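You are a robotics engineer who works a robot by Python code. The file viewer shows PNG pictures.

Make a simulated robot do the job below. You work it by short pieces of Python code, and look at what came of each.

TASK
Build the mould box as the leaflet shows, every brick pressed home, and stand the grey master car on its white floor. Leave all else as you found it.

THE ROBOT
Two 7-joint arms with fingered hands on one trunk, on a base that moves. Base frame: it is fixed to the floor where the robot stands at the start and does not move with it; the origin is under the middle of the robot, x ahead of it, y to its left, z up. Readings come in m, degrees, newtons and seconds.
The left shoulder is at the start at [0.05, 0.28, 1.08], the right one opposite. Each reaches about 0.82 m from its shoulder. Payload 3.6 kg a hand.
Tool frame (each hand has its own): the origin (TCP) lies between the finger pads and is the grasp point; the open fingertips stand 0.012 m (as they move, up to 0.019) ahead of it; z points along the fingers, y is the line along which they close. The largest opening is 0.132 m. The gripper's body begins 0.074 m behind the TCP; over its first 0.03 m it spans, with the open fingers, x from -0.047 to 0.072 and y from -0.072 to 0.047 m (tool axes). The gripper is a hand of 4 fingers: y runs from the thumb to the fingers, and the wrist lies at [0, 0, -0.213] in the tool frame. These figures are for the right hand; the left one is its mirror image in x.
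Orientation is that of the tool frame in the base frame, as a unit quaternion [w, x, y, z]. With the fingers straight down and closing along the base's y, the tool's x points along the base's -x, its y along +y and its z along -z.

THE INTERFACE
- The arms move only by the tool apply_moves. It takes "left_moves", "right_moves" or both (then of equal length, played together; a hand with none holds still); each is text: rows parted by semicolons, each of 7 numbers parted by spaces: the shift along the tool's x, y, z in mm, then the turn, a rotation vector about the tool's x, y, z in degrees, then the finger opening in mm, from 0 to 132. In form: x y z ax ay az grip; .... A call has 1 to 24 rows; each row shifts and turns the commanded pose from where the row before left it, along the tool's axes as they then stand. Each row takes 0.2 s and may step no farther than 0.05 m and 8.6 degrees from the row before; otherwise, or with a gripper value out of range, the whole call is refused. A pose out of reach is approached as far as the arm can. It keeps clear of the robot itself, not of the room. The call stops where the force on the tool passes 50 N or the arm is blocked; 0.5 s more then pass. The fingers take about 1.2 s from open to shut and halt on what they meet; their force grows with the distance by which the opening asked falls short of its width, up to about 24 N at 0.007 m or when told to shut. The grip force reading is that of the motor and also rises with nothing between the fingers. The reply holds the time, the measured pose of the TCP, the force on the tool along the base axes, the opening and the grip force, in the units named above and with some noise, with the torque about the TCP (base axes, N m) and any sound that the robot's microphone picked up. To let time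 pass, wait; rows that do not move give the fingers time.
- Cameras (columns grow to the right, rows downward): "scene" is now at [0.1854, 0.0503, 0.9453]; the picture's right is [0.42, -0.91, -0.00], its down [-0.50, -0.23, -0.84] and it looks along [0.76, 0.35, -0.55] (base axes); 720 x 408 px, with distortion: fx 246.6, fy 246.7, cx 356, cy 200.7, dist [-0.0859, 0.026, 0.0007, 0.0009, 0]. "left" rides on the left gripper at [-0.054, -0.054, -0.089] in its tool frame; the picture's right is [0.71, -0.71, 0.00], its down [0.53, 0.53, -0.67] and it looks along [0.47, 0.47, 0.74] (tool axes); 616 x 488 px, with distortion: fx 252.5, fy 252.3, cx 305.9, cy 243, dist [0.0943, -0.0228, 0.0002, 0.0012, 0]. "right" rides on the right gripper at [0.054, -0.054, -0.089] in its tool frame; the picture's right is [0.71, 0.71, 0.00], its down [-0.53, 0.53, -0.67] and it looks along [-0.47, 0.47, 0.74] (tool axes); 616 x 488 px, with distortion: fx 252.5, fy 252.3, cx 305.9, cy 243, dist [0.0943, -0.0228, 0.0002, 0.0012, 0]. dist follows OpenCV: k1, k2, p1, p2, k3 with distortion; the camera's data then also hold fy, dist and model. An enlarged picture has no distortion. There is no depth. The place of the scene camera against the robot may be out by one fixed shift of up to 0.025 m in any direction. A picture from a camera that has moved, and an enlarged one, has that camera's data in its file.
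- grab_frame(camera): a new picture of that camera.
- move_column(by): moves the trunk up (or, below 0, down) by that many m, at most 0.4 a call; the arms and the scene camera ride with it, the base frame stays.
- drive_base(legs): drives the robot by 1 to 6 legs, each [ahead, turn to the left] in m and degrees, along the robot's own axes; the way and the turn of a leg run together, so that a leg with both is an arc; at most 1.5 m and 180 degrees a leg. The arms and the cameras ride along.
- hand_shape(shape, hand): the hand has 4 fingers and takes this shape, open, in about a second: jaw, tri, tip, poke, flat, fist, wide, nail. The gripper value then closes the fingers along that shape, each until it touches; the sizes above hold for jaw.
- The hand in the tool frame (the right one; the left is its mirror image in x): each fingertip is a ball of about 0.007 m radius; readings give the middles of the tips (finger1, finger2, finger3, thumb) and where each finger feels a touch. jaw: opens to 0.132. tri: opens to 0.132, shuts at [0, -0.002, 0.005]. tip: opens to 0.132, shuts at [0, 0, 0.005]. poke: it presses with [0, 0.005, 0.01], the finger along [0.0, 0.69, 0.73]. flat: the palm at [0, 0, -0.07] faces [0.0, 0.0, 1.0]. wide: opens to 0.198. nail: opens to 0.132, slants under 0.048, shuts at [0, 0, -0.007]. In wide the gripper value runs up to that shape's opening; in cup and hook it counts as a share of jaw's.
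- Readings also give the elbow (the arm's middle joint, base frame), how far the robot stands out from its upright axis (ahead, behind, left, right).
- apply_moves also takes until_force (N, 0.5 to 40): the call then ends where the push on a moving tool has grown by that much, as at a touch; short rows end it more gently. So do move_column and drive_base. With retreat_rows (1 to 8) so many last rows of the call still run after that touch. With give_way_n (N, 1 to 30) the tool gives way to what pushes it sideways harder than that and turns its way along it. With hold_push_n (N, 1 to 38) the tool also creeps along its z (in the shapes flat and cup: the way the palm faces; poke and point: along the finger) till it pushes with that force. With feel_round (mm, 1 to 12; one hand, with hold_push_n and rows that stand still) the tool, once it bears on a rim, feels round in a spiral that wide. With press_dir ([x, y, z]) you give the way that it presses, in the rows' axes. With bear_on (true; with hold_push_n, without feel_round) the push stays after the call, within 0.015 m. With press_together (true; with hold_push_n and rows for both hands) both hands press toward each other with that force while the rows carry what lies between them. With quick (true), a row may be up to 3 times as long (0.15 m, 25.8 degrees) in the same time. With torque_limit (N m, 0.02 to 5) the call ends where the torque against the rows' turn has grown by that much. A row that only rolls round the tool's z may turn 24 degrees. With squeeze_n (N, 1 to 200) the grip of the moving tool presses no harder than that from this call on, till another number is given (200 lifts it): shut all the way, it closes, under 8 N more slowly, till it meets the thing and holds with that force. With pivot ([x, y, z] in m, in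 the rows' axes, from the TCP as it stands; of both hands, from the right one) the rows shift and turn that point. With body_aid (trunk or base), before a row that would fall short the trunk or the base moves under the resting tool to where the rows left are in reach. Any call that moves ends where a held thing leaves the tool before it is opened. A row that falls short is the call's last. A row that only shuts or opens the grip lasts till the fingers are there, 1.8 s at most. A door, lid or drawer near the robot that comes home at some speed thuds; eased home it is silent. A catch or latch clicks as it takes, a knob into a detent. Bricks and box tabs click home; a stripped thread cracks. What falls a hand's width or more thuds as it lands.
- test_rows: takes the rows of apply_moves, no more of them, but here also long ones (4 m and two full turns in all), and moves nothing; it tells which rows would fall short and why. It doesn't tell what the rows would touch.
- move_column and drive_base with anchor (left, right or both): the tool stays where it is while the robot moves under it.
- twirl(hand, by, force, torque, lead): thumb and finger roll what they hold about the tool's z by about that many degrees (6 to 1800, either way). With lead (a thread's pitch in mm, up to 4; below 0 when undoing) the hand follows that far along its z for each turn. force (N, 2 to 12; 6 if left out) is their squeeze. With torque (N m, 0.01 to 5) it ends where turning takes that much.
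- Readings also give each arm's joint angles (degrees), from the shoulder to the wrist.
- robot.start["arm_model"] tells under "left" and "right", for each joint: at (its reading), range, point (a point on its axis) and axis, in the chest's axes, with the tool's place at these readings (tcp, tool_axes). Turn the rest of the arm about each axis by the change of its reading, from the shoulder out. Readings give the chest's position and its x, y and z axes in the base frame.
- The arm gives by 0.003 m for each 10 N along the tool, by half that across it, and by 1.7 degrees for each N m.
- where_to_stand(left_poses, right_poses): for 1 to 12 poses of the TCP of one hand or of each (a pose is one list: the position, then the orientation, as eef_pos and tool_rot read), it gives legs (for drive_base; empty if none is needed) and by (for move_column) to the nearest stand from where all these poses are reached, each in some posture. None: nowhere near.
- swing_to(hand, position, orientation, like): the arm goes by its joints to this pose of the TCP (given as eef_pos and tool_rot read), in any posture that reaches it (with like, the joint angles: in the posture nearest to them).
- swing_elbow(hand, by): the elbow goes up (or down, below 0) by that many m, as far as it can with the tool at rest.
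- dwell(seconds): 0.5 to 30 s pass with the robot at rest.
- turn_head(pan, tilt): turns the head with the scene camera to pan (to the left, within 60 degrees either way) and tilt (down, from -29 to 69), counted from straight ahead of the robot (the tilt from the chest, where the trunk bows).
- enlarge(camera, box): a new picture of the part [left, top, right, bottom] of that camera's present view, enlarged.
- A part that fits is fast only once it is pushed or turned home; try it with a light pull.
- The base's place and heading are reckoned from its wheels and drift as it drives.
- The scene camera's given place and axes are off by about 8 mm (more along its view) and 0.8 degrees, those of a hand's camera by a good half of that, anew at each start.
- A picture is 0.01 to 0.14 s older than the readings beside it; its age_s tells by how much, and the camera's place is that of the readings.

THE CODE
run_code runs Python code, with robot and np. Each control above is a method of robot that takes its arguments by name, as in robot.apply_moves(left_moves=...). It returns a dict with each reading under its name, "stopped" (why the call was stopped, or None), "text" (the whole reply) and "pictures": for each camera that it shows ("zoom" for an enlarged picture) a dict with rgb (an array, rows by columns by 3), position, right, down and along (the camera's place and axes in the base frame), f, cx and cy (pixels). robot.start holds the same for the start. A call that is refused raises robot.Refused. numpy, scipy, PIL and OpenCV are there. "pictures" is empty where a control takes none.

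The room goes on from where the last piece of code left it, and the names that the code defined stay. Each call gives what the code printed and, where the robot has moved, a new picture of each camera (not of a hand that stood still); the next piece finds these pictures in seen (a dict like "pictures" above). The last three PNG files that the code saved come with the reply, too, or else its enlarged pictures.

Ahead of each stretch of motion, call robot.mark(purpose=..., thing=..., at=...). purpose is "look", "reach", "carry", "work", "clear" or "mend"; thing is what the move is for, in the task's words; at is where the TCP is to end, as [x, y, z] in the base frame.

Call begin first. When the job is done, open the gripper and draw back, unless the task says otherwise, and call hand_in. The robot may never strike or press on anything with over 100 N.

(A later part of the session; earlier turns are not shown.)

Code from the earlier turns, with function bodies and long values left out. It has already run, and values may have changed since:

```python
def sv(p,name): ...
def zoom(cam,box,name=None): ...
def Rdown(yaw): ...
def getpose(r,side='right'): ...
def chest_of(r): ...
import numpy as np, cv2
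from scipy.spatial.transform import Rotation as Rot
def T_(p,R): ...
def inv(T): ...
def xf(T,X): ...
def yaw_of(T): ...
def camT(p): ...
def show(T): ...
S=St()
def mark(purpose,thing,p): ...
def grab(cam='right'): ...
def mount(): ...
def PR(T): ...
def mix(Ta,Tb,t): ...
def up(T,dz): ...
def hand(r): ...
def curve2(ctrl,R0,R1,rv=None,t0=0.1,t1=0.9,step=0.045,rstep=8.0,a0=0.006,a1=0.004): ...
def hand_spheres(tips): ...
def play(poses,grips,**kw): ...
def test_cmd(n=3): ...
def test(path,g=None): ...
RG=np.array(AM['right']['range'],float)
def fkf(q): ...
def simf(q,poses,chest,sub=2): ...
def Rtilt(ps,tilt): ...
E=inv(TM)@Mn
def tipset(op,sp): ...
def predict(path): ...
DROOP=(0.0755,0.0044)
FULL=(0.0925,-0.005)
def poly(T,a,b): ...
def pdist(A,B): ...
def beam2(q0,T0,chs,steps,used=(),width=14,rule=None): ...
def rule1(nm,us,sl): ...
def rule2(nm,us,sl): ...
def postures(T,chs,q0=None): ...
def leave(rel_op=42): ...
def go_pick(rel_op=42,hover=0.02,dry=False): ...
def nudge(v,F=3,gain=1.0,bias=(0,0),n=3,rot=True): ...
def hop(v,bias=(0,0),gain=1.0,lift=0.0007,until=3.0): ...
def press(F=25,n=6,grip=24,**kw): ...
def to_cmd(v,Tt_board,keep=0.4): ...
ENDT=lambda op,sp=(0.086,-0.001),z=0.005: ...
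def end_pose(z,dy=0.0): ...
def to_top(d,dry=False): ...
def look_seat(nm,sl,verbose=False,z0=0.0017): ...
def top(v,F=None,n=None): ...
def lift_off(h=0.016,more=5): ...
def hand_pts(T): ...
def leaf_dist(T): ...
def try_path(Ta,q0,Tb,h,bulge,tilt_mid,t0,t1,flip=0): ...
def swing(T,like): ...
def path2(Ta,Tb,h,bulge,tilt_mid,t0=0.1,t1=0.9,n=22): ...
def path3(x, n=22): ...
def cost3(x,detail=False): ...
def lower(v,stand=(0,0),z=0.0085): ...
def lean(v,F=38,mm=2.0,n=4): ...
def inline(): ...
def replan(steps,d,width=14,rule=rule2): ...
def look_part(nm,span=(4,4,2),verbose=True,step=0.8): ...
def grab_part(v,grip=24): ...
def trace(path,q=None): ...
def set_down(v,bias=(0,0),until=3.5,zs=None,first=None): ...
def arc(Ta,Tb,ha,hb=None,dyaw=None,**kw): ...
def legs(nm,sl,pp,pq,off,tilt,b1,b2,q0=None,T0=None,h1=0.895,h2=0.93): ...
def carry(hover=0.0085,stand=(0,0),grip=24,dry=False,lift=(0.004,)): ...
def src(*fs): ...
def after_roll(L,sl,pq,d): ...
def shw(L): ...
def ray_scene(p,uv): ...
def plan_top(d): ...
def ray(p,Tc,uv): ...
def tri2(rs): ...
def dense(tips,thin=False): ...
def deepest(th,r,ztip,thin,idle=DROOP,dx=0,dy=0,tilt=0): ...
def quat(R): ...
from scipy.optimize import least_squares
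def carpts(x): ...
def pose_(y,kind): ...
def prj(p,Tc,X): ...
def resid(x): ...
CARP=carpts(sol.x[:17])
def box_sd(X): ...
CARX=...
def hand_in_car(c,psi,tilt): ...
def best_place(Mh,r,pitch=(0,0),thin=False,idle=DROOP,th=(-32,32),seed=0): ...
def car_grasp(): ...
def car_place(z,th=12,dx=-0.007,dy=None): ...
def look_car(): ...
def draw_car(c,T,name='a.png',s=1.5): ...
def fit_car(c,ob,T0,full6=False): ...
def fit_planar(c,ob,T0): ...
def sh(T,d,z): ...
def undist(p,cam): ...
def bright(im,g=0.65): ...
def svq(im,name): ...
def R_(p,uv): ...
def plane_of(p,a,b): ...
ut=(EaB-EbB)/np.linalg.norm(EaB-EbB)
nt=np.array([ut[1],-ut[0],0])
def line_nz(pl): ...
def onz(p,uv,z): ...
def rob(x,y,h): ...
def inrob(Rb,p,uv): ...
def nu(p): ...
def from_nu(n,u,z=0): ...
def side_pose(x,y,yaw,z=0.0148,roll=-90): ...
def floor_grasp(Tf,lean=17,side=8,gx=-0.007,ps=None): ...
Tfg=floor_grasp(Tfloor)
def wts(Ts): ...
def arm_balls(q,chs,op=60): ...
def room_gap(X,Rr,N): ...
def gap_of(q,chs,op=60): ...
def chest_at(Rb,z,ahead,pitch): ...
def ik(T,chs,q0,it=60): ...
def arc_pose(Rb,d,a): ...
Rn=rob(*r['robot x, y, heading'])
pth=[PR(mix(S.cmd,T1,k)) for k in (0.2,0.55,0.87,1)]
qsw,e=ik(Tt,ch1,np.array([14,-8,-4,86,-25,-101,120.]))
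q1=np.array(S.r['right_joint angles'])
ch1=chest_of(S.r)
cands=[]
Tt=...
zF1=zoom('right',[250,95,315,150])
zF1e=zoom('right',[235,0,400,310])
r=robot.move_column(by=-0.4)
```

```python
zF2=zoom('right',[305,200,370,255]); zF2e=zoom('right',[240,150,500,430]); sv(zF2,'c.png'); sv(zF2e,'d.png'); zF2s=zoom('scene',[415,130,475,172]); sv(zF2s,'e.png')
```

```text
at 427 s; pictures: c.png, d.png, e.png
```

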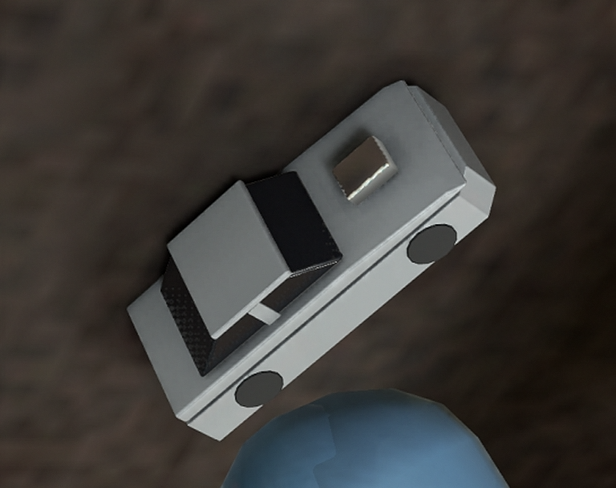

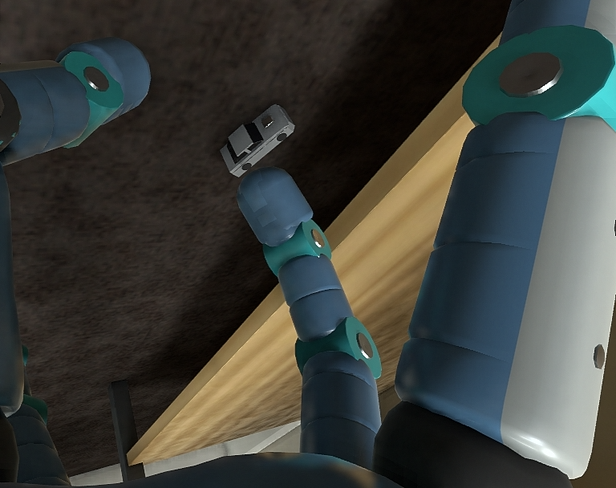

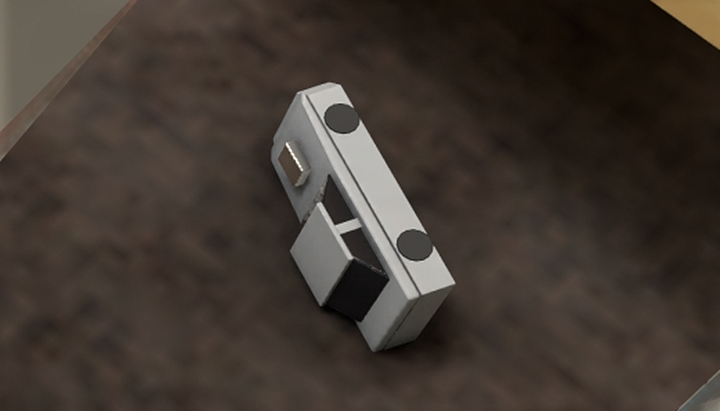

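```python
def cT(p): return camT(p)@E
ob2=dict(roofFL=(240,180),roofFR=(290,272),roofRR=(213,338),roofRL=(167,245),wsL=(297,172),wsR=(342,259),rbR=(203,377),rbL=(160,287),deckRL=(128,306),deckRR=(177,417),botRR=(220,441),scFL=(372,135),scFR=(389,166),scRR=(349,200),scRL=(333,167))
ob1=dict(roofFL=(239,187),roofFR=(261,226),roofRR=(218,279),roofRL=(196,240),wsL=(276,183),wsR=(295,220),rbR=(216,317),deckRL=(179,300),deckRR=(201,346),botRR=(235,374))
def fit_side(views,x0,free_z=True):
    def f(y):
        T=side_pose(y[0],y[1],y[2],y[3] if free_z else 0.0148,y[4]); return np.concatenate([(prj(p,cT(p),xf(T,np.array([CARP[k] for k in ob])))-np.array(list(ob.values()))).ravel() for p,ob in views])
    s=least_squares(f,x0,x_scale=[1e-3,1e-3,1,1e-3,1],loss='soft_l1'); print(s.x.round(4),np.sqrt(np.mean(s.fun**2)).round(2)); return side_pose(s.x[0],s.x[1],s.x[2],s.x[3] if free_z else 0.0148,s.x[4])
x0=[0.533,0.115,87,0.0148,-90]
Ta=fit_side([(zF2,ob2)],x0); Tb=fit_side([(zF2,ob2)],x0,False); Tc1=fit_side([(zF1,ob1)],x0,False); Tab=fit_side([(zF2,ob2),(zF1,ob1)],x0)
def pl(p,a,b): o,d1=ray(p,cT(p),a); _,d2=ray(p,cT(p),b); n=np.cross(d1,d2); n/=np.linalg.norm(n); return n,n@o
def line2(p1,p2):
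    d=np.cross(p1[0],p2[0]); d/=np.linalg.norm(d); X=np.linalg.solve(np.array([p1[0],p2[0],ut]),np.array([p1[1],p2[1],-0.09])); return nu(X)[0],np.degrees(np.arctan2(d@nt,d@ut)).round(1),np.degrees(d[2]).round(1)
print('bottom',line2(pl(zF1,(599,0),(426,488)),pl(zF2e,(126,455),(465,72)))); print('top',line2(pl(zF1,(616,42),(455,488)),pl(zF2e,(131,466),(466,112))))
print('car middle',nu(xf(Tb,np.array([[-0.007,0,0.0106]]))),'cams',nu(cT(zF1)[:3,3]),nu(cT(zF2)[:3,3]))
```

```text
[  0.5158   0.1155  87.9278   0.0149 -89.6301] 1.11
[  0.5159   0.1155  87.9076   0.0148 -89.6017] 1.12
[  0.5138   0.1184  87.7925   0.0149 -88.3948] 0.8
[  0.5113   0.1178  88.4267   0.0187 -89.6921] 3.21
bottom (array([ 0.533, -0.09 ,  0.118]), np.float64(-0.4), np.float64(0.1))
top (array([ 0.532, -0.09 ,  0.136]), np.float64(-0.5), np.float64(-0.0))
car middle [[ 0.509 -0.091  0.015]] cams [[0.277 0.14  0.673]] [[0.278 0.141 0.275]]
at 427 s; pictures: none, as the robot has not moved
```

```python
Tfloor=Tb; SHELF=dict(n=0.525,z0=0.116)
PALM=np.array([[r_*np.cos(a),r_*np.sin(a),z] for z,r_ in ((-0.074,0.047),(-0.085,0.047),(-0.095,0.047),(-0.105,0.047),(-0.115,0.046),(-0.125,0.040),(-0.14,0.037),(-0.16,0.037),(-0.18,0.04)) for a in np.radians(np.arange(0,360,15))])
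def shelf_gap(T,op,sp=FULL):
    X,R,I=hand_spheres(tipset(op,sp)); Xw=xf(T,np.r_[X,PALM]); R=np.r_[R,np.zeros(len(PALM))]; q=np.c_[0.532-Xw@nt,np.maximum(0.118-Xw[:,2],Xw[:,2]-0.136)]
    d=np.linalg.norm(np.maximum(q,0),axis=1)+np.minimum(q.max(1),0)-R
    L=xf(inv(Tfloor),Xw); dc=np.min([np.linalg.norm(np.maximum(0,np.maximum(np.array(lo)-L,L-np.array(hi))),axis=1) for lo,hi in (((-.0337,-.0149,0),(.035,.0149,.0135)),((-.022,-.0122,0),(.006,.0122,.0213)))],axis=0)-R
    return [round(float(x)*1e3,1) for x in (d.min(),(Xw[:,2]-R).min(),dc.min())]
def floor_grasp(Tf,lean=15,side=6,gx=-0.007,zc=0.0175):
    R=Rdown(yaw_of(Tf)-90)@Rot.from_euler('x',-lean,degrees=True).as_matrix()@Rot.from_euler('y',side,degrees=True).as_matrix()
    c=xf(Tf,np.array([[gx,0,0.0106]]))[0]; c[2]=zc; return T_(c-R[:,2]*0.005,R)
for lean in (12,15,18):
    for side in (0,4,7):
        T=floor_grasp(Tfloor,lean,side); print(lean,side,'at',shelf_gap(T,38),shelf_gap(T,22,DROOP),'+20',shelf_gap(up(T,0.02),38),'tips z',xf(T,np.array(tipset(21,FULL)))[[1,3],2].round(4))
```

```text
12 0 at [-3.6, 5.1, 7.7] [-3.6, 6.8, -0.1] +20 [-6.2, 25.1, 8.6] tips z [0.0211 0.0139]
12 4 at [-0.4, 5.1, 7.7] [-0.4, 5.9, -0.1] +20 [-5.0, 25.1, 8.6] tips z [0.0211 0.0139]
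12 7 at [1.9, 5.1, 7.7] [1.9, 2.1, -0.1] +20 [-3.0, 25.1, 8.6] tips z [0.0211 0.0139]
15 0 at [1.5, 3.8, 7.4] [1.5, 5.8, -0.3] +20 [-3.4, 23.8, 7.9] tips z [0.022 0.013]
15 4 at [2.7, 3.8, 7.4] [2.7, 5.8, -0.3] +20 [-0.8, 23.8, 7.9] tips z [0.022 0.013]
15 7 at [4.4, 3.8, 7.4] [4.4, 2.2, -0.3] +20 [0.4, 23.8, 7.9] tips z [0.022 0.013]
18 0 at [4.5, 2.5, 7.0] [4.5, 4.9, -0.6] +20 [-0.4, 22.5, 7.3] tips z [0.0229 0.0121]
18 4 at [6.9, 2.5, 7.0] [6.9, 4.9, -0.6] +20 [1.1, 22.5, 7.3] tips z [0.0229 0.0121]
18 7 at [9.1, 2.5, 7.0] [9.1, 2.3, -0.6] +20 [2.4, 22.5, 7.3] tips z [0.0229 0.0121]
at 427 s; pictures: none, as the robot has not moved
```

```python
Tfg=floor_grasp(Tfloor,18,6,gx=-0.008,zc=0.0183); ax=Tfloor[:3,0].copy()
def off_(T,back,out,h): T=up(T,h); T[:3,3]+=-ax*back-nt*out; return T
H1=off_(Tfg,0.03,0.025,0.04); fin=[off_(Tfg,0.028,0.009,0.028),off_(Tfg,0.022,0.002,0.018),off_(Tfg,0.012,0.0,0.007),off_(Tfg,0.003,0,0.001),Tfg]
print([shelf_gap(T,36) for T in [H1]+fin])
A,B=S.cmd[:3,3],H1[:3,3]; path=curve2([A,A+from_nu(0.06,-0.05,-0.03),B+from_nu(-0.04,0.01,0.05),B],S.cmd[:3,:3],H1[:3,:3],a0=0.011,a1=0.008)
qs=trace(path+[PR(T) for T in fin]); chl=chest_of(S.r)
print([shelf_gap(T_(*p),36)[0] for p in path]); 
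for q in qs[[0,2,4,len(path)-1,-1]]:
    X,Rr,N,_=arm_balls(q,chl,36); m=np.array([n in('shoulder','upper','elbow','fore','wrist') for n in N]); print(room_gap(X[m],Rr[m],[n for n,k in zip(N,m) if k])['table'],end=' ')
t=test(path+[PR(T) for T in fin],36); print(t)
if t.startswith('every'):
    mark('mend','grey master car',Tfg[:3,3]); r=play(path,36)
    zF3=zoom('right',[230,100,430,280]); sv(zF3,'c.png'); print({k:prj(zF3,cT(zF3),xf(Tfloor,x[None]))[0].round().astype(int).tolist() for k,x in CARP.items()})
```

```text
[[19.5, 43.6, 32.1], [10.3, 31.6, 18.5], [11.0, 21.6, 10.4], [10.6, 10.6, 6.1], [10.0, 4.6, 6.1], [8.8, 3.6, 6.0]]
[[16, -3, -7, 95, -23, -91, 126], [12, -1, -7, 96, -22, -87, 126], [7, 1, -6, 97, -21, -83, 126], [2, 2, -6, 96, -19, -78, 126], [-1, 4, -5, 94, -18, -73, 126], [-4, 5, -5, 91, -17, -67, 127], [-5, 7, -4, 85, -16, -61, 128], [-4, 8, -3, 81, -15, -57, 128], [-3, 8, -3, 78, -15, -55, 128], [-1, 10, -2, 73, -13, -52, 128], [1, 11, -2, 69, -12, -50, 128], [4, 11, -1, 64, -12, -48, 128], [6, 12, -1, 60, -12, -46, 128], [7, 12, -1, 60, -12, -46, 128]] 0.5
[168.4, 145.8, 120.4, 97.4, 76.7, 57.9, 37.4, 25.5, 19.5]
(86, 'shoulder') (85, 'shoulder') (82, 'elbow') (56, 'elbow') (32, 'wrist') every row is in reach
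t 428.9 pos [0.4812, 0.0683, 0.0609] off [ 1.9  0.4 -2.1] F [-0.7, -0.3, 0.1] Tq [-0.02, -0.02, 0.03] open 0.036 grip 0.1 q [-4, 8, -3, 79, -15, -54, 128] | []
{'roofFL': [375, 21], 'roofRL': [304, 93], 'wsL': [424, 18], 'rbL': [296, 144], 'deckRL': [267, 166], 'botRL': [300, 194], 'scFL': [511, -44], 'scRL': [468, -2], 'roofFR': [431, 81], 'roofRR': [349, 157], 'wsR': [481, 72], 'rbR': [335, 206], 'deckRR': [311, 245], 'botRR': [347, 274], 'scFR': [534, -28], 'scRR': [488, 15]}
at 429 s; pictures: scene, right, c.png
```

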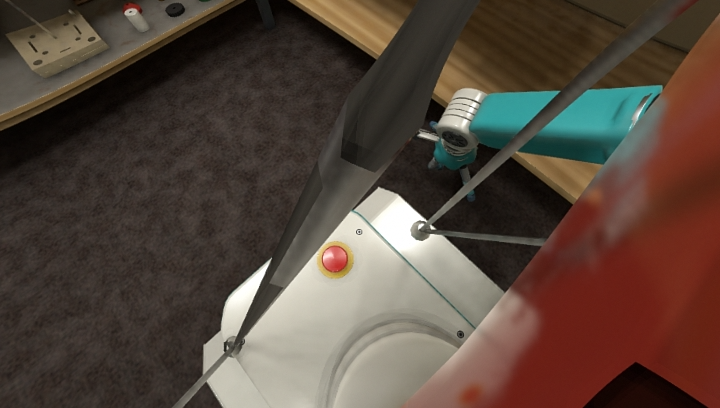

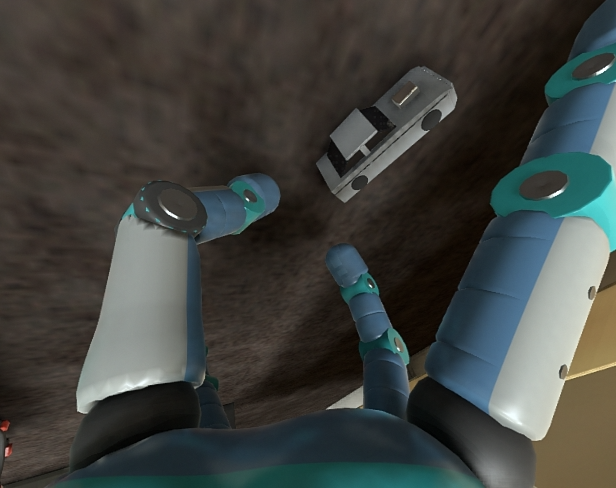

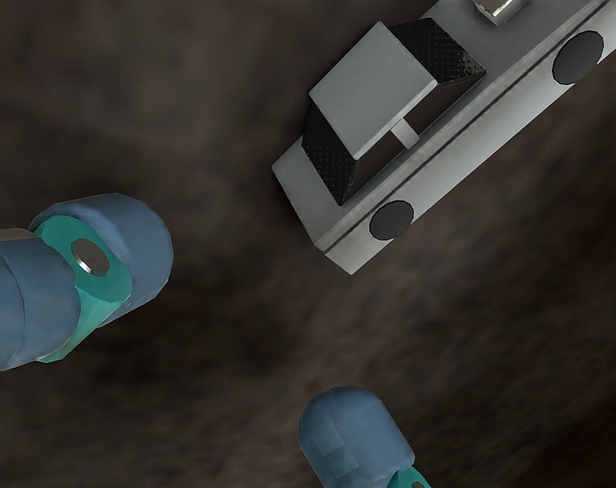

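```python
ob3=dict(roofFL=(379,21),roofRL=(309,94),roofFR=(437,82),roofRR=(355,158),wsR=(486,72),rbR=(341,206),deckRL=(272,167),botRR=(352,274),rbL=(302,144),wsL=(430,17))
Tfloor=fit_side([(zF3,ob3)],[0.516,0.1155,88,0.0148,-90]); 
Tfg=floor_grasp(Tfloor,18,6,gx=-0.008,zc=0.0183+(Tfloor[2,3]-0.0148))
Tnow=cT(zF3)@inv(mount()); Dc=S.cmd@inv(Tnow); print(show(T_(S.cmd[:3,3]-Tnow[:3,3],Dc[:3,:3])))
fin=[Dc@T for T in (off_(Tfg,0.028,0.009,0.028),off_(Tfg,0.022,0.002,0.018),off_(Tfg,0.012,0.0,0.007),off_(Tfg,0.003,0,0.001),Tfg)]
r=play([PR(T) for T in fin],36,until_force=3)
zF4=zoom('right',[210,130,410,310]); sv(zF4,'c.png')
print('car in tool',xf(inv(cT(zF4)@inv(mount()))@Tfloor,np.array([[-0.008,0,0.0106]]))*1e3)
print({k:prj(zF4,cT(zF4),xf(Tfloor,x[None]))[0].round().astype(int).tolist() for k,x in CARP.items()})
```

```text
[  0.5167   0.1163  88.4002   0.0149 -89.3566] 0.52
([-2.4, -0.3, 2.5], [-0.24, -0.17, -0.5])
t 431.8 pos [0.504, 0.1083, 0.0231] off [ 1.6  0.9 -2.4] F [-0.7, 0.1, 0.7] Tq [-0.04, 0.0, 0.0] open 0.036 grip 0.0 q [6, 11, 0, 61, -12, -47, 127] | []
car in tool [[-0.0802 -0.7217  8.7107]]
{'roofFL': [270, 144], 'roofRL': [198, 216], 'wsL': [330, 137], 'rbL': [199, 262], 'deckRL': [172, 280], 'botRL': [219, 299], 'scFL': [415, 86], 'scRL': [370, 129], 'roofFR': [315, 245], 'roofRR': [231, 319], 'wsR': [379, 228], 'rbR': [228, 358], 'deckRR': [202, 399], 'botRR': [255, 416], 'scFR': [436, 115], 'scRR': [388, 159]}
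at 432 s; pictures: scene, right, c.png
```

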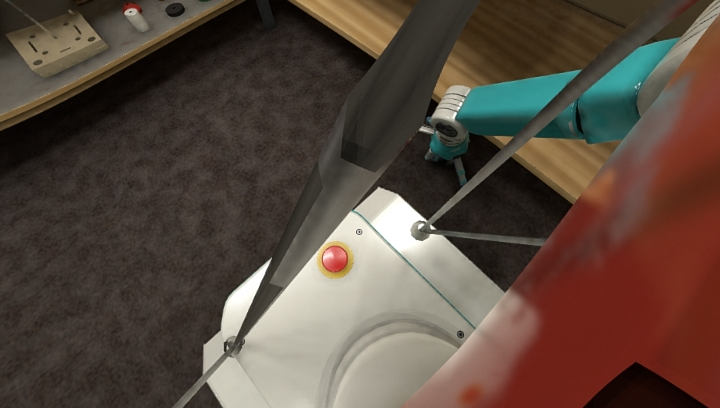

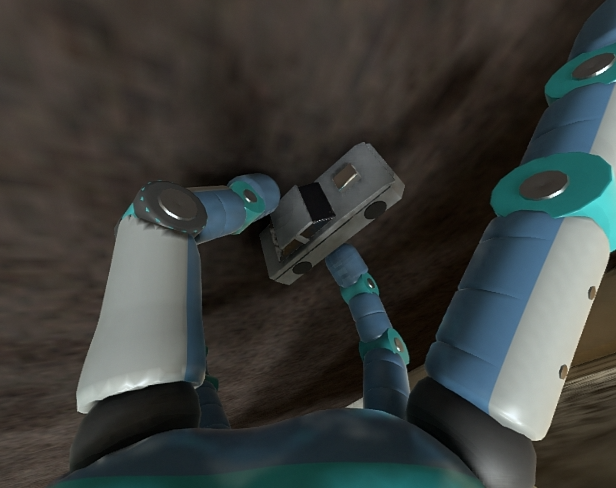

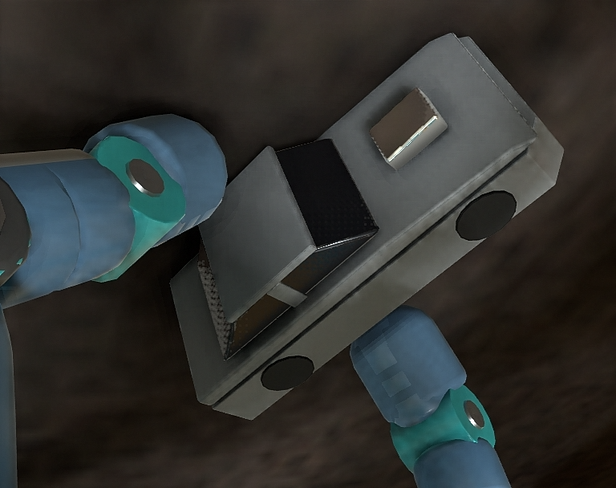

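```python
r=play([PR(S.cmd)],15,squeeze_n=8); hand(r)
zF5=zoom('right',[210,130,410,310]); sv(zF5,'c.png')
```

```text
t 433.3 pos [0.5038, 0.1081, 0.023] off [ 1.4  0.7 -2.5] F [-1.5, 0.3, -0.4] Tq [-0.02, -0.01, -0.01] open 0.0204 grip 8.0 q [6, 11, 0, 61, -12, -47, 127] | ['right_mean force: [-0.2, 0.18, 0.02]', 'right_touch: [-, [-0.0002, 0.0107, 0.0035], -, [0.0, -0.0102, 0.0052]]']
t 433.3 open 0.0204 grip 8.0 tips [[82.7, -0.1, 1.5], [0.8, 14.2, 4.0], [-85.5, 0.0, -1.1], [0.1, -14.8, 4.8]] touch [None, [-0.0002, 0.0107, 0.0035], None, [0.0, -0.0102, 0.0052]]
at 433 s; pictures: scene, right, c.png
```

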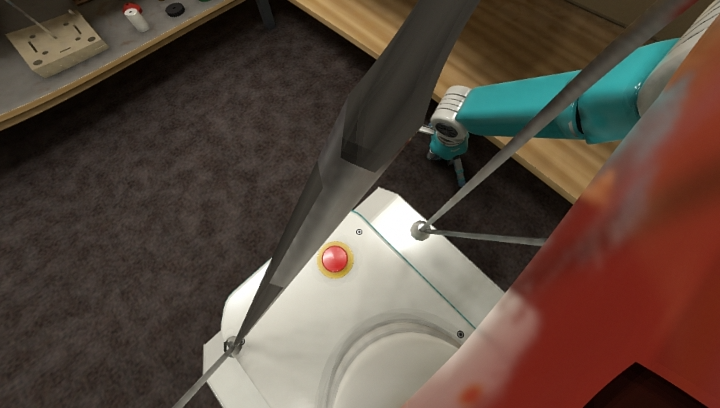

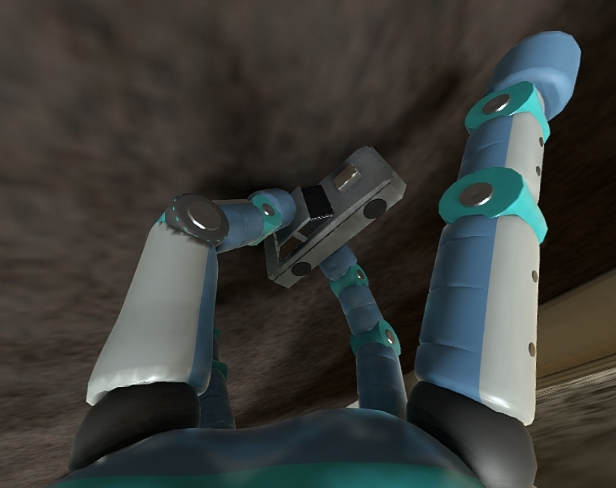

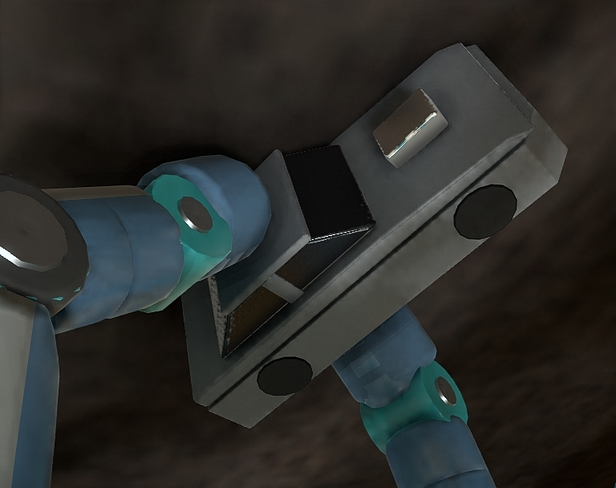

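```python
T0=S.cmd.copy(); e1=[off_(T0,0.003,0.005,0.004),off_(T0,0.006,0.018,0.011)]
Tup=T_(from_nu(0.36,0.0,0.24),Rdown(355)); A=e1[-1][:3,3]; B=Tup[:3,3]
path=[PR(T) for T in e1]+curve2([A,A+from_nu(-0.07,0,0.03),B+from_nu(0.0,-0.02,-0.10),B],T0[:3,:3],Tup[:3,:3],t0=0.35,t1=0.95,a0=0.02,a1=0.01)
print([shelf_gap(T_(*p),20,DROOP)[0] for p in path]); qs=trace(path); print([gap_of(q,chest_of(S.r),20)['table'] for q in qs[3:]])
t=test(path,15); print(t)
if t.startswith('every'):
    mark('mend','grey master car',B); r=play(path,15); hand(r); zF6=zoom('right',[210,130,410,310]); sv(zF6,'c.png')
```

```text
[13.0, 24.7, 36.9, 62.5, 86.1, 107.1, 122.5, 140.7, 154.9, 162.6]
[[5, 10, 0, 64, -13, -49, 127], [3, 9, -1, 68, -14, -51, 128], [2, 7, -2, 73, -16, -55, 128], [0, 4, -4, 80, -19, -62, 128], [0, 2, -4, 88, -18, -68, 126], [-1, 1, -4, 96, -12, -74, 123], [0, 1, -2, 104, -7, -80, 120], [1, 1, 0, 111, -1, -87, 118], [1, 1, 1, 116, 1, -93, 118], [2, 1, 1, 118, 1, -96, 118]] 0.7
[(55, 'f1'), (78, 'f0'), (85, 'shoulder'), (85, 'shoulder'), (85, 'shoulder'), (85, 'shoulder'), (85, 'shoulder')]
every row is in reach
t 435.8 pos [0.3354, 0.1368, 0.239] off [ 2.4 -0.1 -1. ] F [0.4, 2.0, -0.8] Tq [0.0, -0.02, 0.0] open 0.0204 grip 7.7 q [2, 2, 1, 118, 2, -95, 118] | ['right_touch: [-, [0.0003, 0.0107, 0.0044], -, [0.0, -0.0113, 0.0043]]']
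t 435.8 open 0.0204 grip 7.7 tips [[85.5, -0.5, 0.2], [0.8, 14.2, 4.0], [-76.1, 0.3, 3.4], [0.1, -14.8, 4.8]] touch [None, [0.0003, 0.0107, 0.0044], None, [0.0, -0.0113, 0.0043]]
at 436 s; pictures: scene, right, c.png
```

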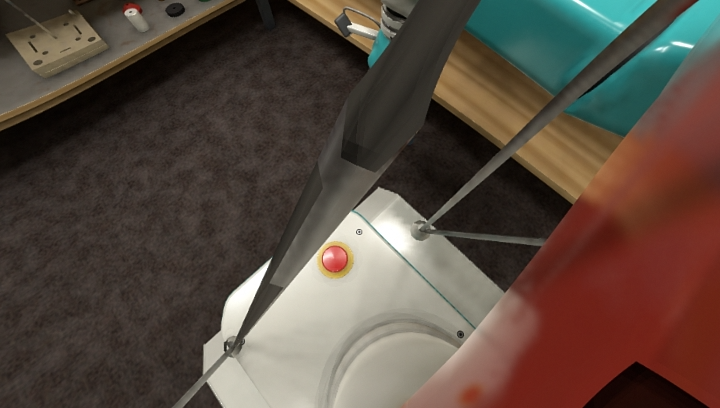

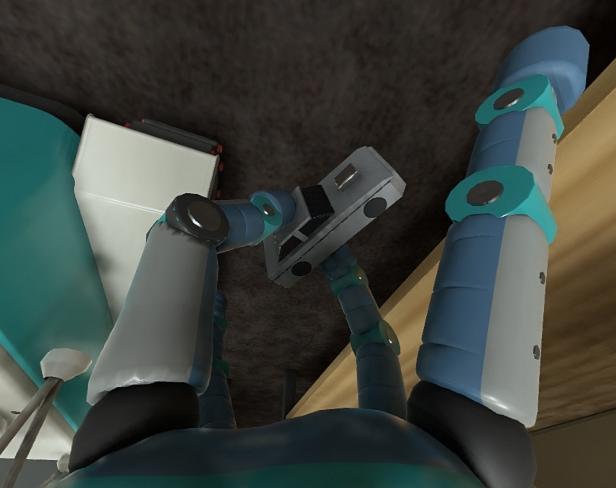

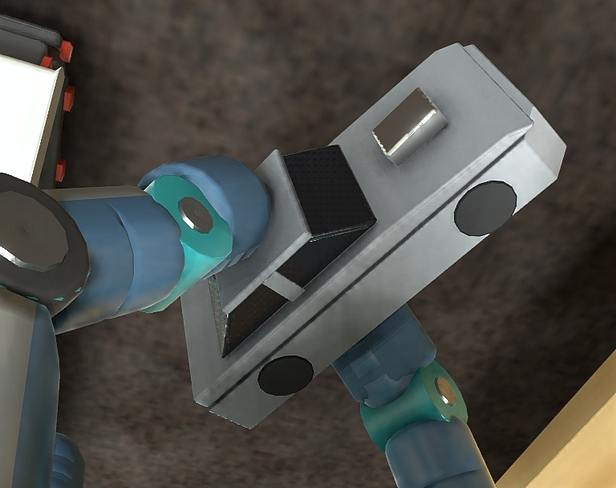

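```python
qn=np.array(S.r['right_joint angles']); SHELF=dict(n=0.515,z0=0.116)
for dz in (0.5,0.55,0.6):
    ch=chest_at(Rn,0.7637+dz,0.005,0.5); T0=up(S.cmd,dz); q0,e=ik(T0,ch,np.array([-5,0,0,100,0,-95,120.]))
    Tset=T_(from_nu(0.67,-0.09,0.8124+0.02),Rdown(313)); A,B=T0[:3,3],Tset[:3,3]+[0,0,0.015]
    p1=curve2([A,np.r_[A[:2],0.90],np.r_[A[:2],0.92],np.r_[B[:2],0.92],B],T0[:3,:3],Tset[:3,:3],a0=0.011,a1=0.008)+[PR(Tset)]
    q1,e1=simf(q0,p1,ch); Tb_=T_(from_nu(0.685-0.018,0.125,0.8124+0.068),Rtilt(317,11)); p2=arc(Tset,Tb_,0.95,a0=0.01,a1=0.004); q2,e2=simf(q1[-1],p2,ch); qs=np.vstack([q1,q2])
    def armgap(q):
        X,Rr,N,_=arm_balls(q,ch,20); m=np.array([n in('shoulder','upper','elbow','fore','wrist') for n in N]); g=room_gap(X[m],Rr[m],[n for n,k in zip(N,m) if k]); return min(g['table'],g['leaf'],g['box'])
    print(dz,q0.round(),q1[-1].round(),q2[-1].round(),'margin',np.minimum(qs-RG[:,0],RG[:,1]-qs).min(0).round(),round(max(e1,e2)*1e3,1),min(armgap(q) for q in qs),min(gap_of(q,ch,20)['table'] for q in q1[:-3]))
```

```text
0.5 [ -6.   1.  -1. 102.   1. -96. 117.] [-20.  41.  24.  99.  46. -94. 143.] [ 16.  47.   3.  77.  36. -92. 148.] margin [ 45.  24. 118.  16. 112.   1.  11.] 85.6 (-2, 'elbow') (50, 'f3')
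0.55 [ -6.   1.  -1. 102.   1. -96. 117.] [-17.  36.  22.  92.  40. -88. 138.] [ 16.  41.   5.  70.  29. -86. 144.] margin [ 48.  24. 120.  22. 120.   2.  19.] 3.7 (4, 'elbow') (50, 'f3')
0.6 [ -6.   1.  -1. 102.   1. -96. 117.] [ -6.  18.  41.  83.  17. -90. 116.] [ 21.  25.  28.  61.   5. -82. 127.] margin [ 58.  24. 105.  29. 145.   6.  45.] 0.6 (77, 'elbow') (51, 'f3')
at 436 s; pictures: none, as the robot has not moved
```

```python
mark('mend','grey master car',S.cmd[:3,3]+[0,0,0.62])
for by in (0.4,0.22):
    r=robot.move_column(by=by); S.r=r
    print(r['stopped'],r['time'],nu(np.array(r['right_eef_pos'])),r['right_joint angles'],r['right_wrist_force'],r['chest position'],r['trunk travel left (down, up)'],r['right_opening'],r['right_grip_force'],[l for l in r['text'].split('\n') if 'heard' in l])
    if r['stopped']: break
if not r['stopped']:
    r=robot.turn_head(pan=-58,tilt=42); S.r=r
S.cmd=T_(*getpose(r)); print(test_cmd().round(4),S.cmd[:3,3],np.degrees(Rot.from_matrix(S.cmd[:3,:3]@Rdown(355).T).as_rotvec()).round(2))
```

```text
None 441.3 [[ 0.36  -0.001  0.638]] [-6.3, 2.1, -2.1, 104.4, 2.1, -96.4, 117.9] [0.5, 0.3, 0.2] [0.1806, -0.2482, 1.1574] [-0.439, 0.237] 0.0204 8.7 []
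None 444.5 [[ 0.361 -0.     0.858]] [-6.7, 2.2, -2.3, 103.0, 2.2, -96.0, 118.0] [-0.2, 0.1, 1.1] [0.1811, -0.2538, 1.3799] [-0.659, 0.017] 0.0204 8.3 []
[0.3341 0.1361 0.8585] [0.3339 0.1374 0.8589] [0.42 0.23 0.38]
at 446 s; pictures: scene, right, left
```

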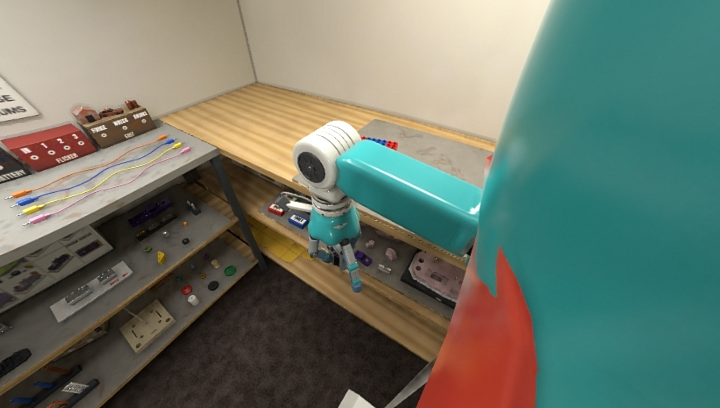

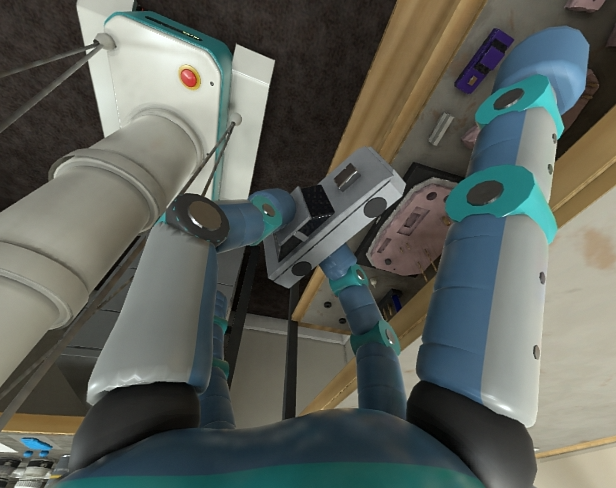

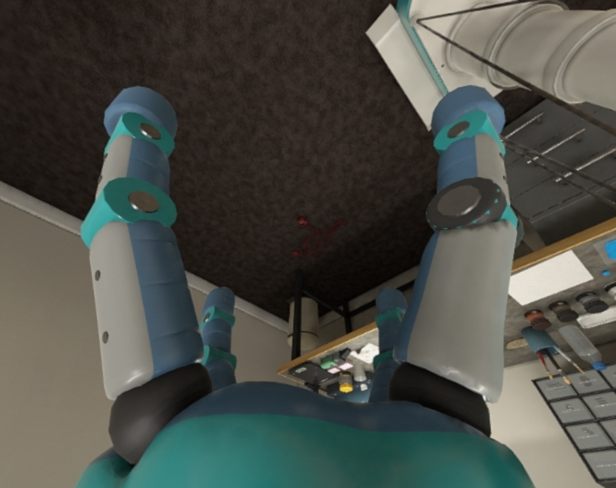

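```python
S.cmd=T_(test_cmd(),Rdown(355))
def fit_tool(p,ob,M0):
    ks=list(ob); P=np.array([CARP[k] for k in ks]); U=np.array([ob[k] for k in ks],float); Tc=mount()
    Tc=inv(cT(p)@inv(mount()))@cT(p)
    mk=lambda y:M0@T_(y[:3]*1e-3,Rot.from_rotvec(np.radians(y[3:])).as_matrix())
    s=least_squares(lambda y:(prj(p,Tc,xf(mk(y),P))-U).ravel(),np.zeros(6),loss='soft_l1'); print('fit',s.x.round(2),'px',np.sqrt(np.mean(s.fun**2)).round(2)); return mk(s.x)
M0=T_([0.008,0.0106,0.005],np.array([[1,0,0],[0,0,-1],[0,1,0.]]))
Mside=fit_tool(zF6,dict(roofFL=(276,150),roofFR=(310,238),wsL=(340,146),wsR=(376,223),rbR=(222,358),roofRR=(222,320),botRR=(249,430),scFL=(420,87),scFR=(437,113),scRR=(389,158),scRL=(372,131)),M0); print(Mside.round(4))
ZT=0.8124
Tcs=side_pose(*from_nu(0.685,-0.10)[:2],313+90,ZT+0.0149); Tset=Tcs@inv(Mside); print(Tset.round(3))
A,B=S.cmd[:3,3],Tset[:3,3]+[0,0,0.014]
path=curve2([A,np.r_[A[:2]+(B-A)[:2]*0.2,0.89],np.r_[A[:2]+(B-A)[:2]*0.5,0.90],np.r_[B[:2],0.90],B],S.cmd[:3,:3],Tset[:3,:3],a0=0.012,a1=0.008)
qs=trace(path+[PR(Tset)]); print([gap_of(q,chest_of(S.r),20)['table'][0] for q in qs],min(gap_of(q,chest_of(S.r),20)['box'] for q in qs),min(gap_of(q,chest_of(S.r),20)['leaf'] for q in qs))
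t=test(path+[PR(Tset)],15); print(t)
if t.startswith('every'):
    mark('mend','grey master car',Tset[:3,3]); r=play(path,15); hand(r)
```

```text
fit [ 0.12  4.36  0.92 10.19  0.92  7.51] px 1.62
[[ 0.9913 -0.1285  0.0275  0.0081]
 [ 0.0043 -0.1775 -0.9841  0.0097]
 [ 0.1313  0.9757 -0.1754  0.0094]
 [ 0.      0.      0.      1.    ]]
[[ 0.706  0.674  0.216  0.657]
 [ 0.696 -0.717 -0.039  0.17 ]
 [ 0.129  0.177 -0.976  0.834]
 [ 0.     0.     0.     1.   ]]
[[-7, 4, -1, 105, 4, -98, 117], [-9, 6, 3, 108, 6, -100, 116], [-10, 8, 8, 109, 6, -101, 118], [-10, 9, 13, 109, 7, -102, 119], [-11, 11, 18, 108, 8, -101, 120], [-11, 13, 22, 105, 8, -100, 122], [-10, 15, 27, 100, 8, -98, 124], [-9, 17, 30, 93, 7, -94, 125], [-8, 18, 31, 88, 7, -91, 126], [-8, 19, 31, 85, 7, -88, 125], [-7, 18, 31, 82, 7, -86, 125]] 0.5
[105, 84, 73, 67, 66, 64, 59, 47, 31, 20, 6] (20, 'f0') (74, 'elbow')
every row is in reach
t 448.3 pos [0.657, 0.171, 0.8463] off [-0.3  1.3 -1.4] F [0.1, -0.3, -0.5] Tq [0.0, -0.03, 0.02] open 0.0204 grip 7.9 q [-7, 18, 32, 85, 6, -88, 125] | ['right_touch: [-, [0.0003, 0.0114, 0.0038], -, [0.0004, -0.0111, 0.005]]']
t 448.3 open 0.0204 grip 7.9 tips [[85.5, -0.5, 0.2], [0.8, 14.2, 4.0], [-76.1, 0.3, 3.4], [0.1, -14.8, 4.8]] touch [None, [0.0003, 0.0114, 0.0038], None, [0.0004, -0.0111, 0.005]]
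at 448 s; pictures: scene, right
```

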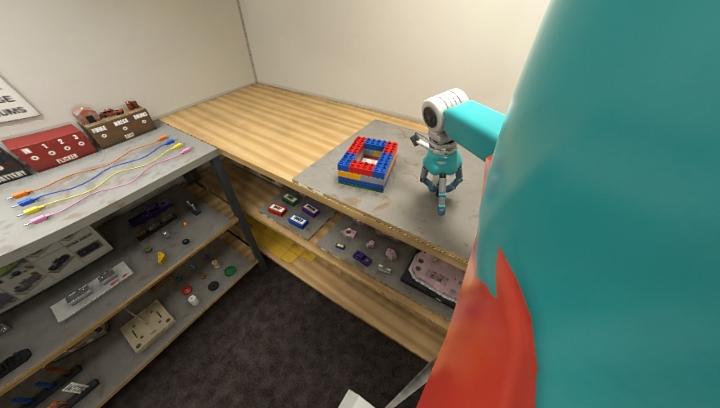

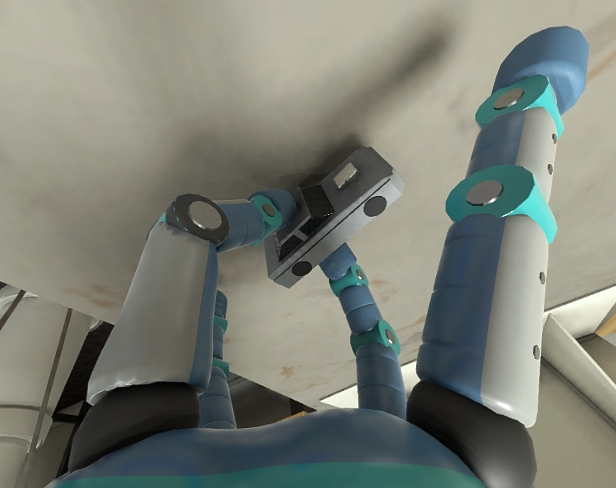

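```python
mark('mend','grey master car',Tset[:3,3])
r=play([PR(up(Tset,z)) for z in (0.008,0.004,0.002,0.0005,-0.001,-0.0025)],15,until_force=2); hand(r)
zF7=zoom('right',[210,130,410,310]); sv(zF7,'c.png')
Tt_=cT(zF7)@inv(mount()); Tcs=Tt_@Mside; print(Tcs.round(4)); print('lowest corners',np.sort(xf(Tcs,CARX*1e-3)[:,2])[:4]-ZT)
print({k:prj(zF7,cT(zF7),xf(Tcs,CARP[k][None]))[0].round().astype(int).tolist() for k in ('roofFL','roofFR','wsR','rbR','botRR','scFR')})
```

```text
t 449.9 pos [0.6573, 0.1726, 0.8352] off [0.  2.9 4. ] F [0.6, 0.3, 1.1] Tq [-0.02, -0.01, 0.0] open 0.0204 grip 7.8 q [-7, 18, 32, 82, 6, -86, 125] | ['right_touch: [-, [0.0002, 0.0106, 0.0034], -, [-0.0002, -0.0111, 0.0058]]', "stopped in row 5 (right hand): the force on the tool changed by as much as was asked; the commanded pose now lies on the row's line, as far along as the tool got"]
t 449.9 open 0.0204 grip 7.8 tips [[85.5, -0.5, 0.2], [0.8, 14.2, 4.0], [-76.1, 0.3, 3.4], [0.1, -14.8, 4.8]] touch [None, [0.0002, 0.0106, 0.0034], None, [-0.0002, -0.0111, 0.0058]]
[[ 0.7219  0.0043 -0.692   0.6716]
 [ 0.692   0.0022  0.7219  0.1711]
 [ 0.0046 -1.     -0.0014  0.8278]
 [ 0.      0.      0.      1.    ]]
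lowest corners [0.0004 0.0004 0.0007 0.0007]
{'roofFL': [276, 149], 'roofFR': [309, 237], 'wsR': [377, 226], 'rbR': [221, 361], 'botRR': [250, 430], 'scFR': [437, 113]}
at 450 s; pictures: scene, right, c.png
```

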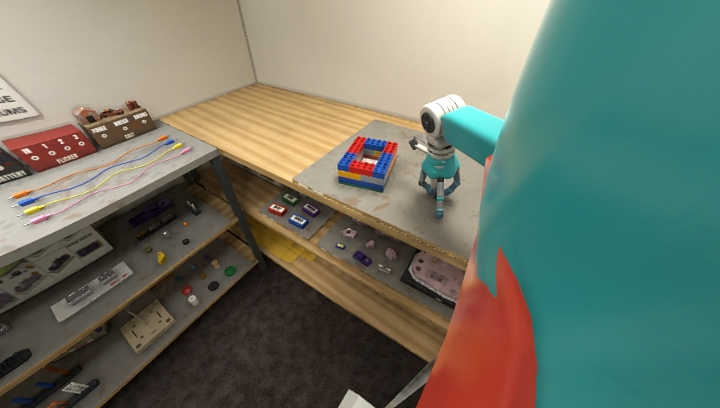

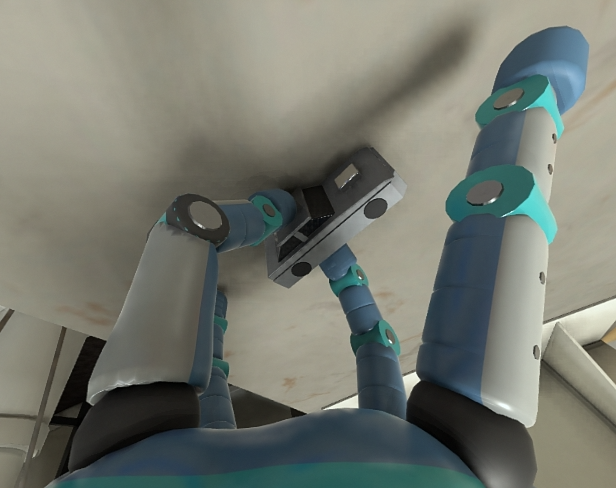

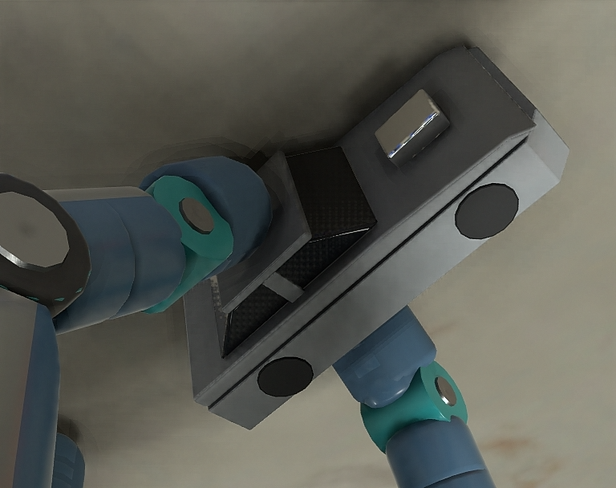

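```python
P0=xf(Tcs,np.array([[-0.008,0.01485,0]]))[0]; yd=-Tcs[:3,2].copy(); yd[2]=0; yd/=np.linalg.norm(yd); psi=np.degrees(np.arctan2(yd[1],yd[0]))
S.cmd[:3,3]=test_cmd(); dcmd=S.cmd[:3,3]-Tt_[:3,3]; dcmd[2]=0; print(psi,dcmd.round(4))
Rf=Rtilt(psi,11); OPN=58; rr=OPN/2000+0.0063
def thumb_at(y,z,k):
    R=mix(S.cmd,T_(S.cmd[:3,3],Rf),k)[:3,:3]; c=P0+yd*y*1e-3+[0,0,z*1e-3]; return T_(c-R@np.array([0,-rr,0.005])+dcmd,R)
seq=[up(S.cmd,0.002),up(S.cmd,0.003),thumb_at(-39,19,0.45),thumb_at(-32,23,0.9),thumb_at(-27.5,25.5,1),thumb_at(-23.5,29.5,1),thumb_at(-18.5,33,1),thumb_at(-13,35.5,1),thumb_at(-9,38,1),thumb_at(-14,41,1),thumb_at(-19,42,1)]
for T in seq:
    tp=xf(T,np.array(tipset(OPN,FULL)))-P0-dcmd; print(np.round(np.c_[tp@yd,tp[:,2]]*1e3).astype(int).tolist(),end=' | ')
path=[PR(T) for T in seq]; print(predict(path)); t=test(path,OPN); print(t)
if t.startswith('every'):
    mark('mend','grey master car',seq[-1][:3,3]); r=play(path,OPN); hand(r)
    zF8=zoom('right',[230,110,430,290]); sv(zF8,'c.png'); sv(zoom('scene',[410,160,470,220]),'d.png')
```

```text
-46.21149399330703 [-0.0007 -0.0013  0.    ]
[[-13, 40], [25, 25], [-11, 16], [-46, 12]] | [[-13, 41], [25, 26], [-11, 17], [-46, 13]] | [[-6, 47], [32, 26], [-4, 18], [-40, 19]] | [[3, 51], [39, 24], [3, 16], [-33, 23]] | [[8, 53], [44, 25], [8, 18], [-28, 25]] | [[12, 57], [48, 29], [12, 22], [-24, 29]] | [[17, 60], [53, 33], [17, 25], [-19, 33]] | [[22, 63], [58, 35], [22, 28], [-14, 35]] | [[26, 65], [62, 38], [26, 30], [-10, 38]] | [[21, 68], [57, 41], [21, 33], [-15, 41]] | [[16, 69], [52, 42], [16, 34], [-20, 42]] | ([-15, 15, 38, 93, 16, -81, 120], 'least margin 29 (j6)', 'err 0.5')
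every row is in reach
t 452.5 pos [0.6765, 0.153, 0.8599] off [0.8 1.1 0.1] F [0.3, 0.5, -1.1] Tq [-0.01, 0.01, 0.01] open 0.0587 grip 0.0 q [-15, 15, 38, 93, 16, -81, 119] | []
t 452.5 open 0.0587 grip 0.0 tips [[95.2, 0.4, -7.5], [0.0, 35.6, 5.4], [-95.8, -0.1, -8.7], [-0.9, -35.3, 4.9]] touch None
at 452 s; pictures: scene, right, c.png, d.png
```

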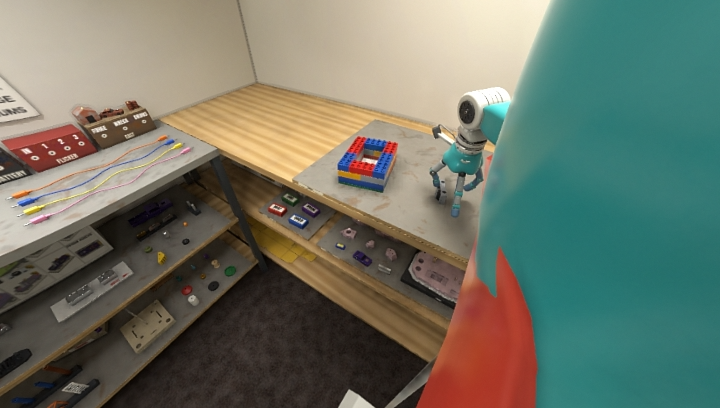

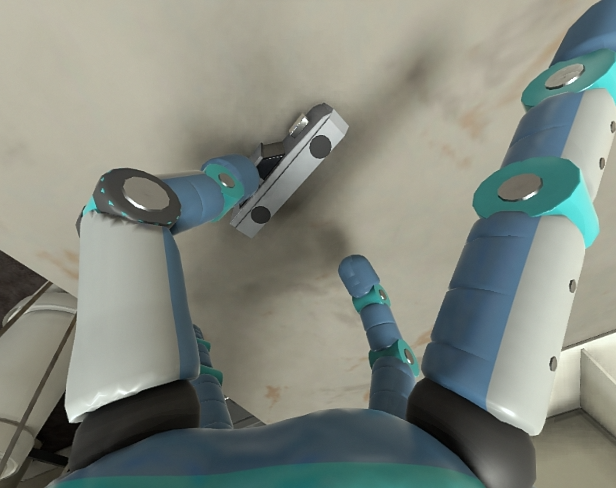

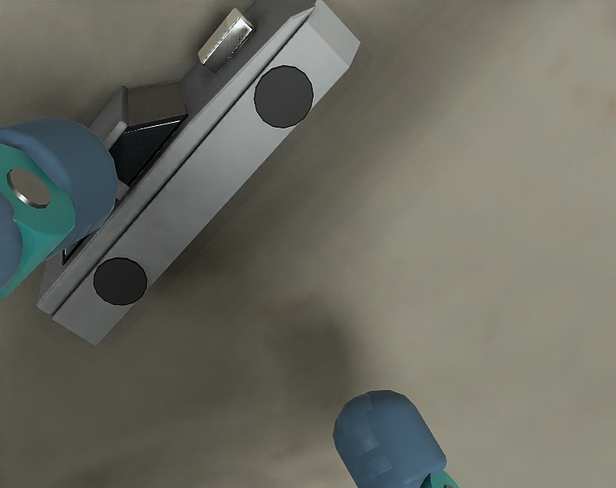

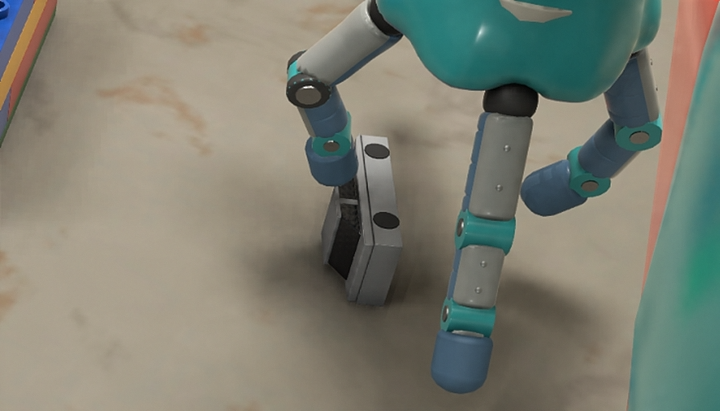

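```python
zF9=zoom('right',[205,85,375,250]); sv(zF9,'c.png')
ob=dict(botRR=(96,346),deckRR=(37,306),wsR=(187,116),roofFL=(125,86),wsL=(180,82),roofFR=(126,124),scFL=(235,9),scRL=(198,53))
Tc2=fit_side([(zF8,ob)],[0.6716,0.1711,43.8,ZT+0.0153,-90]); print((inv(Tcs)@Tc2)[:3,3].round(4))
c9=dict(p=zF9,Tc=cT(zF9)); draw_car(c9,Tc2,s=1)
for y,z in ((-31,22),(-26,25),(-21,28.5),(-15,31.5),(-8.5,33.5),(-2,34.5),(3,35)):
    th=np.degrees(np.arcsin(28.25/np.hypot(y,z))-np.arctan2(-y,z)); print(y,z,round(th),round(y*np.sin(np.radians(th))+z*np.cos(np.radians(th)),1))
```

```text
[  0.6737   0.1659  45.1833   0.8277 -89.3728] 0.86
[-0.0021  0.0001 -0.0052]
-31 22 -7 25.4
-26 25 5 22.4
-21 28.5 17 21.3
-15 31.5 29 20.5
-8.5 33.5 41 19.9
-2 34.5 52 19.9
3 35 58 20.9
at 452 s; pictures: c.png, a.png
```

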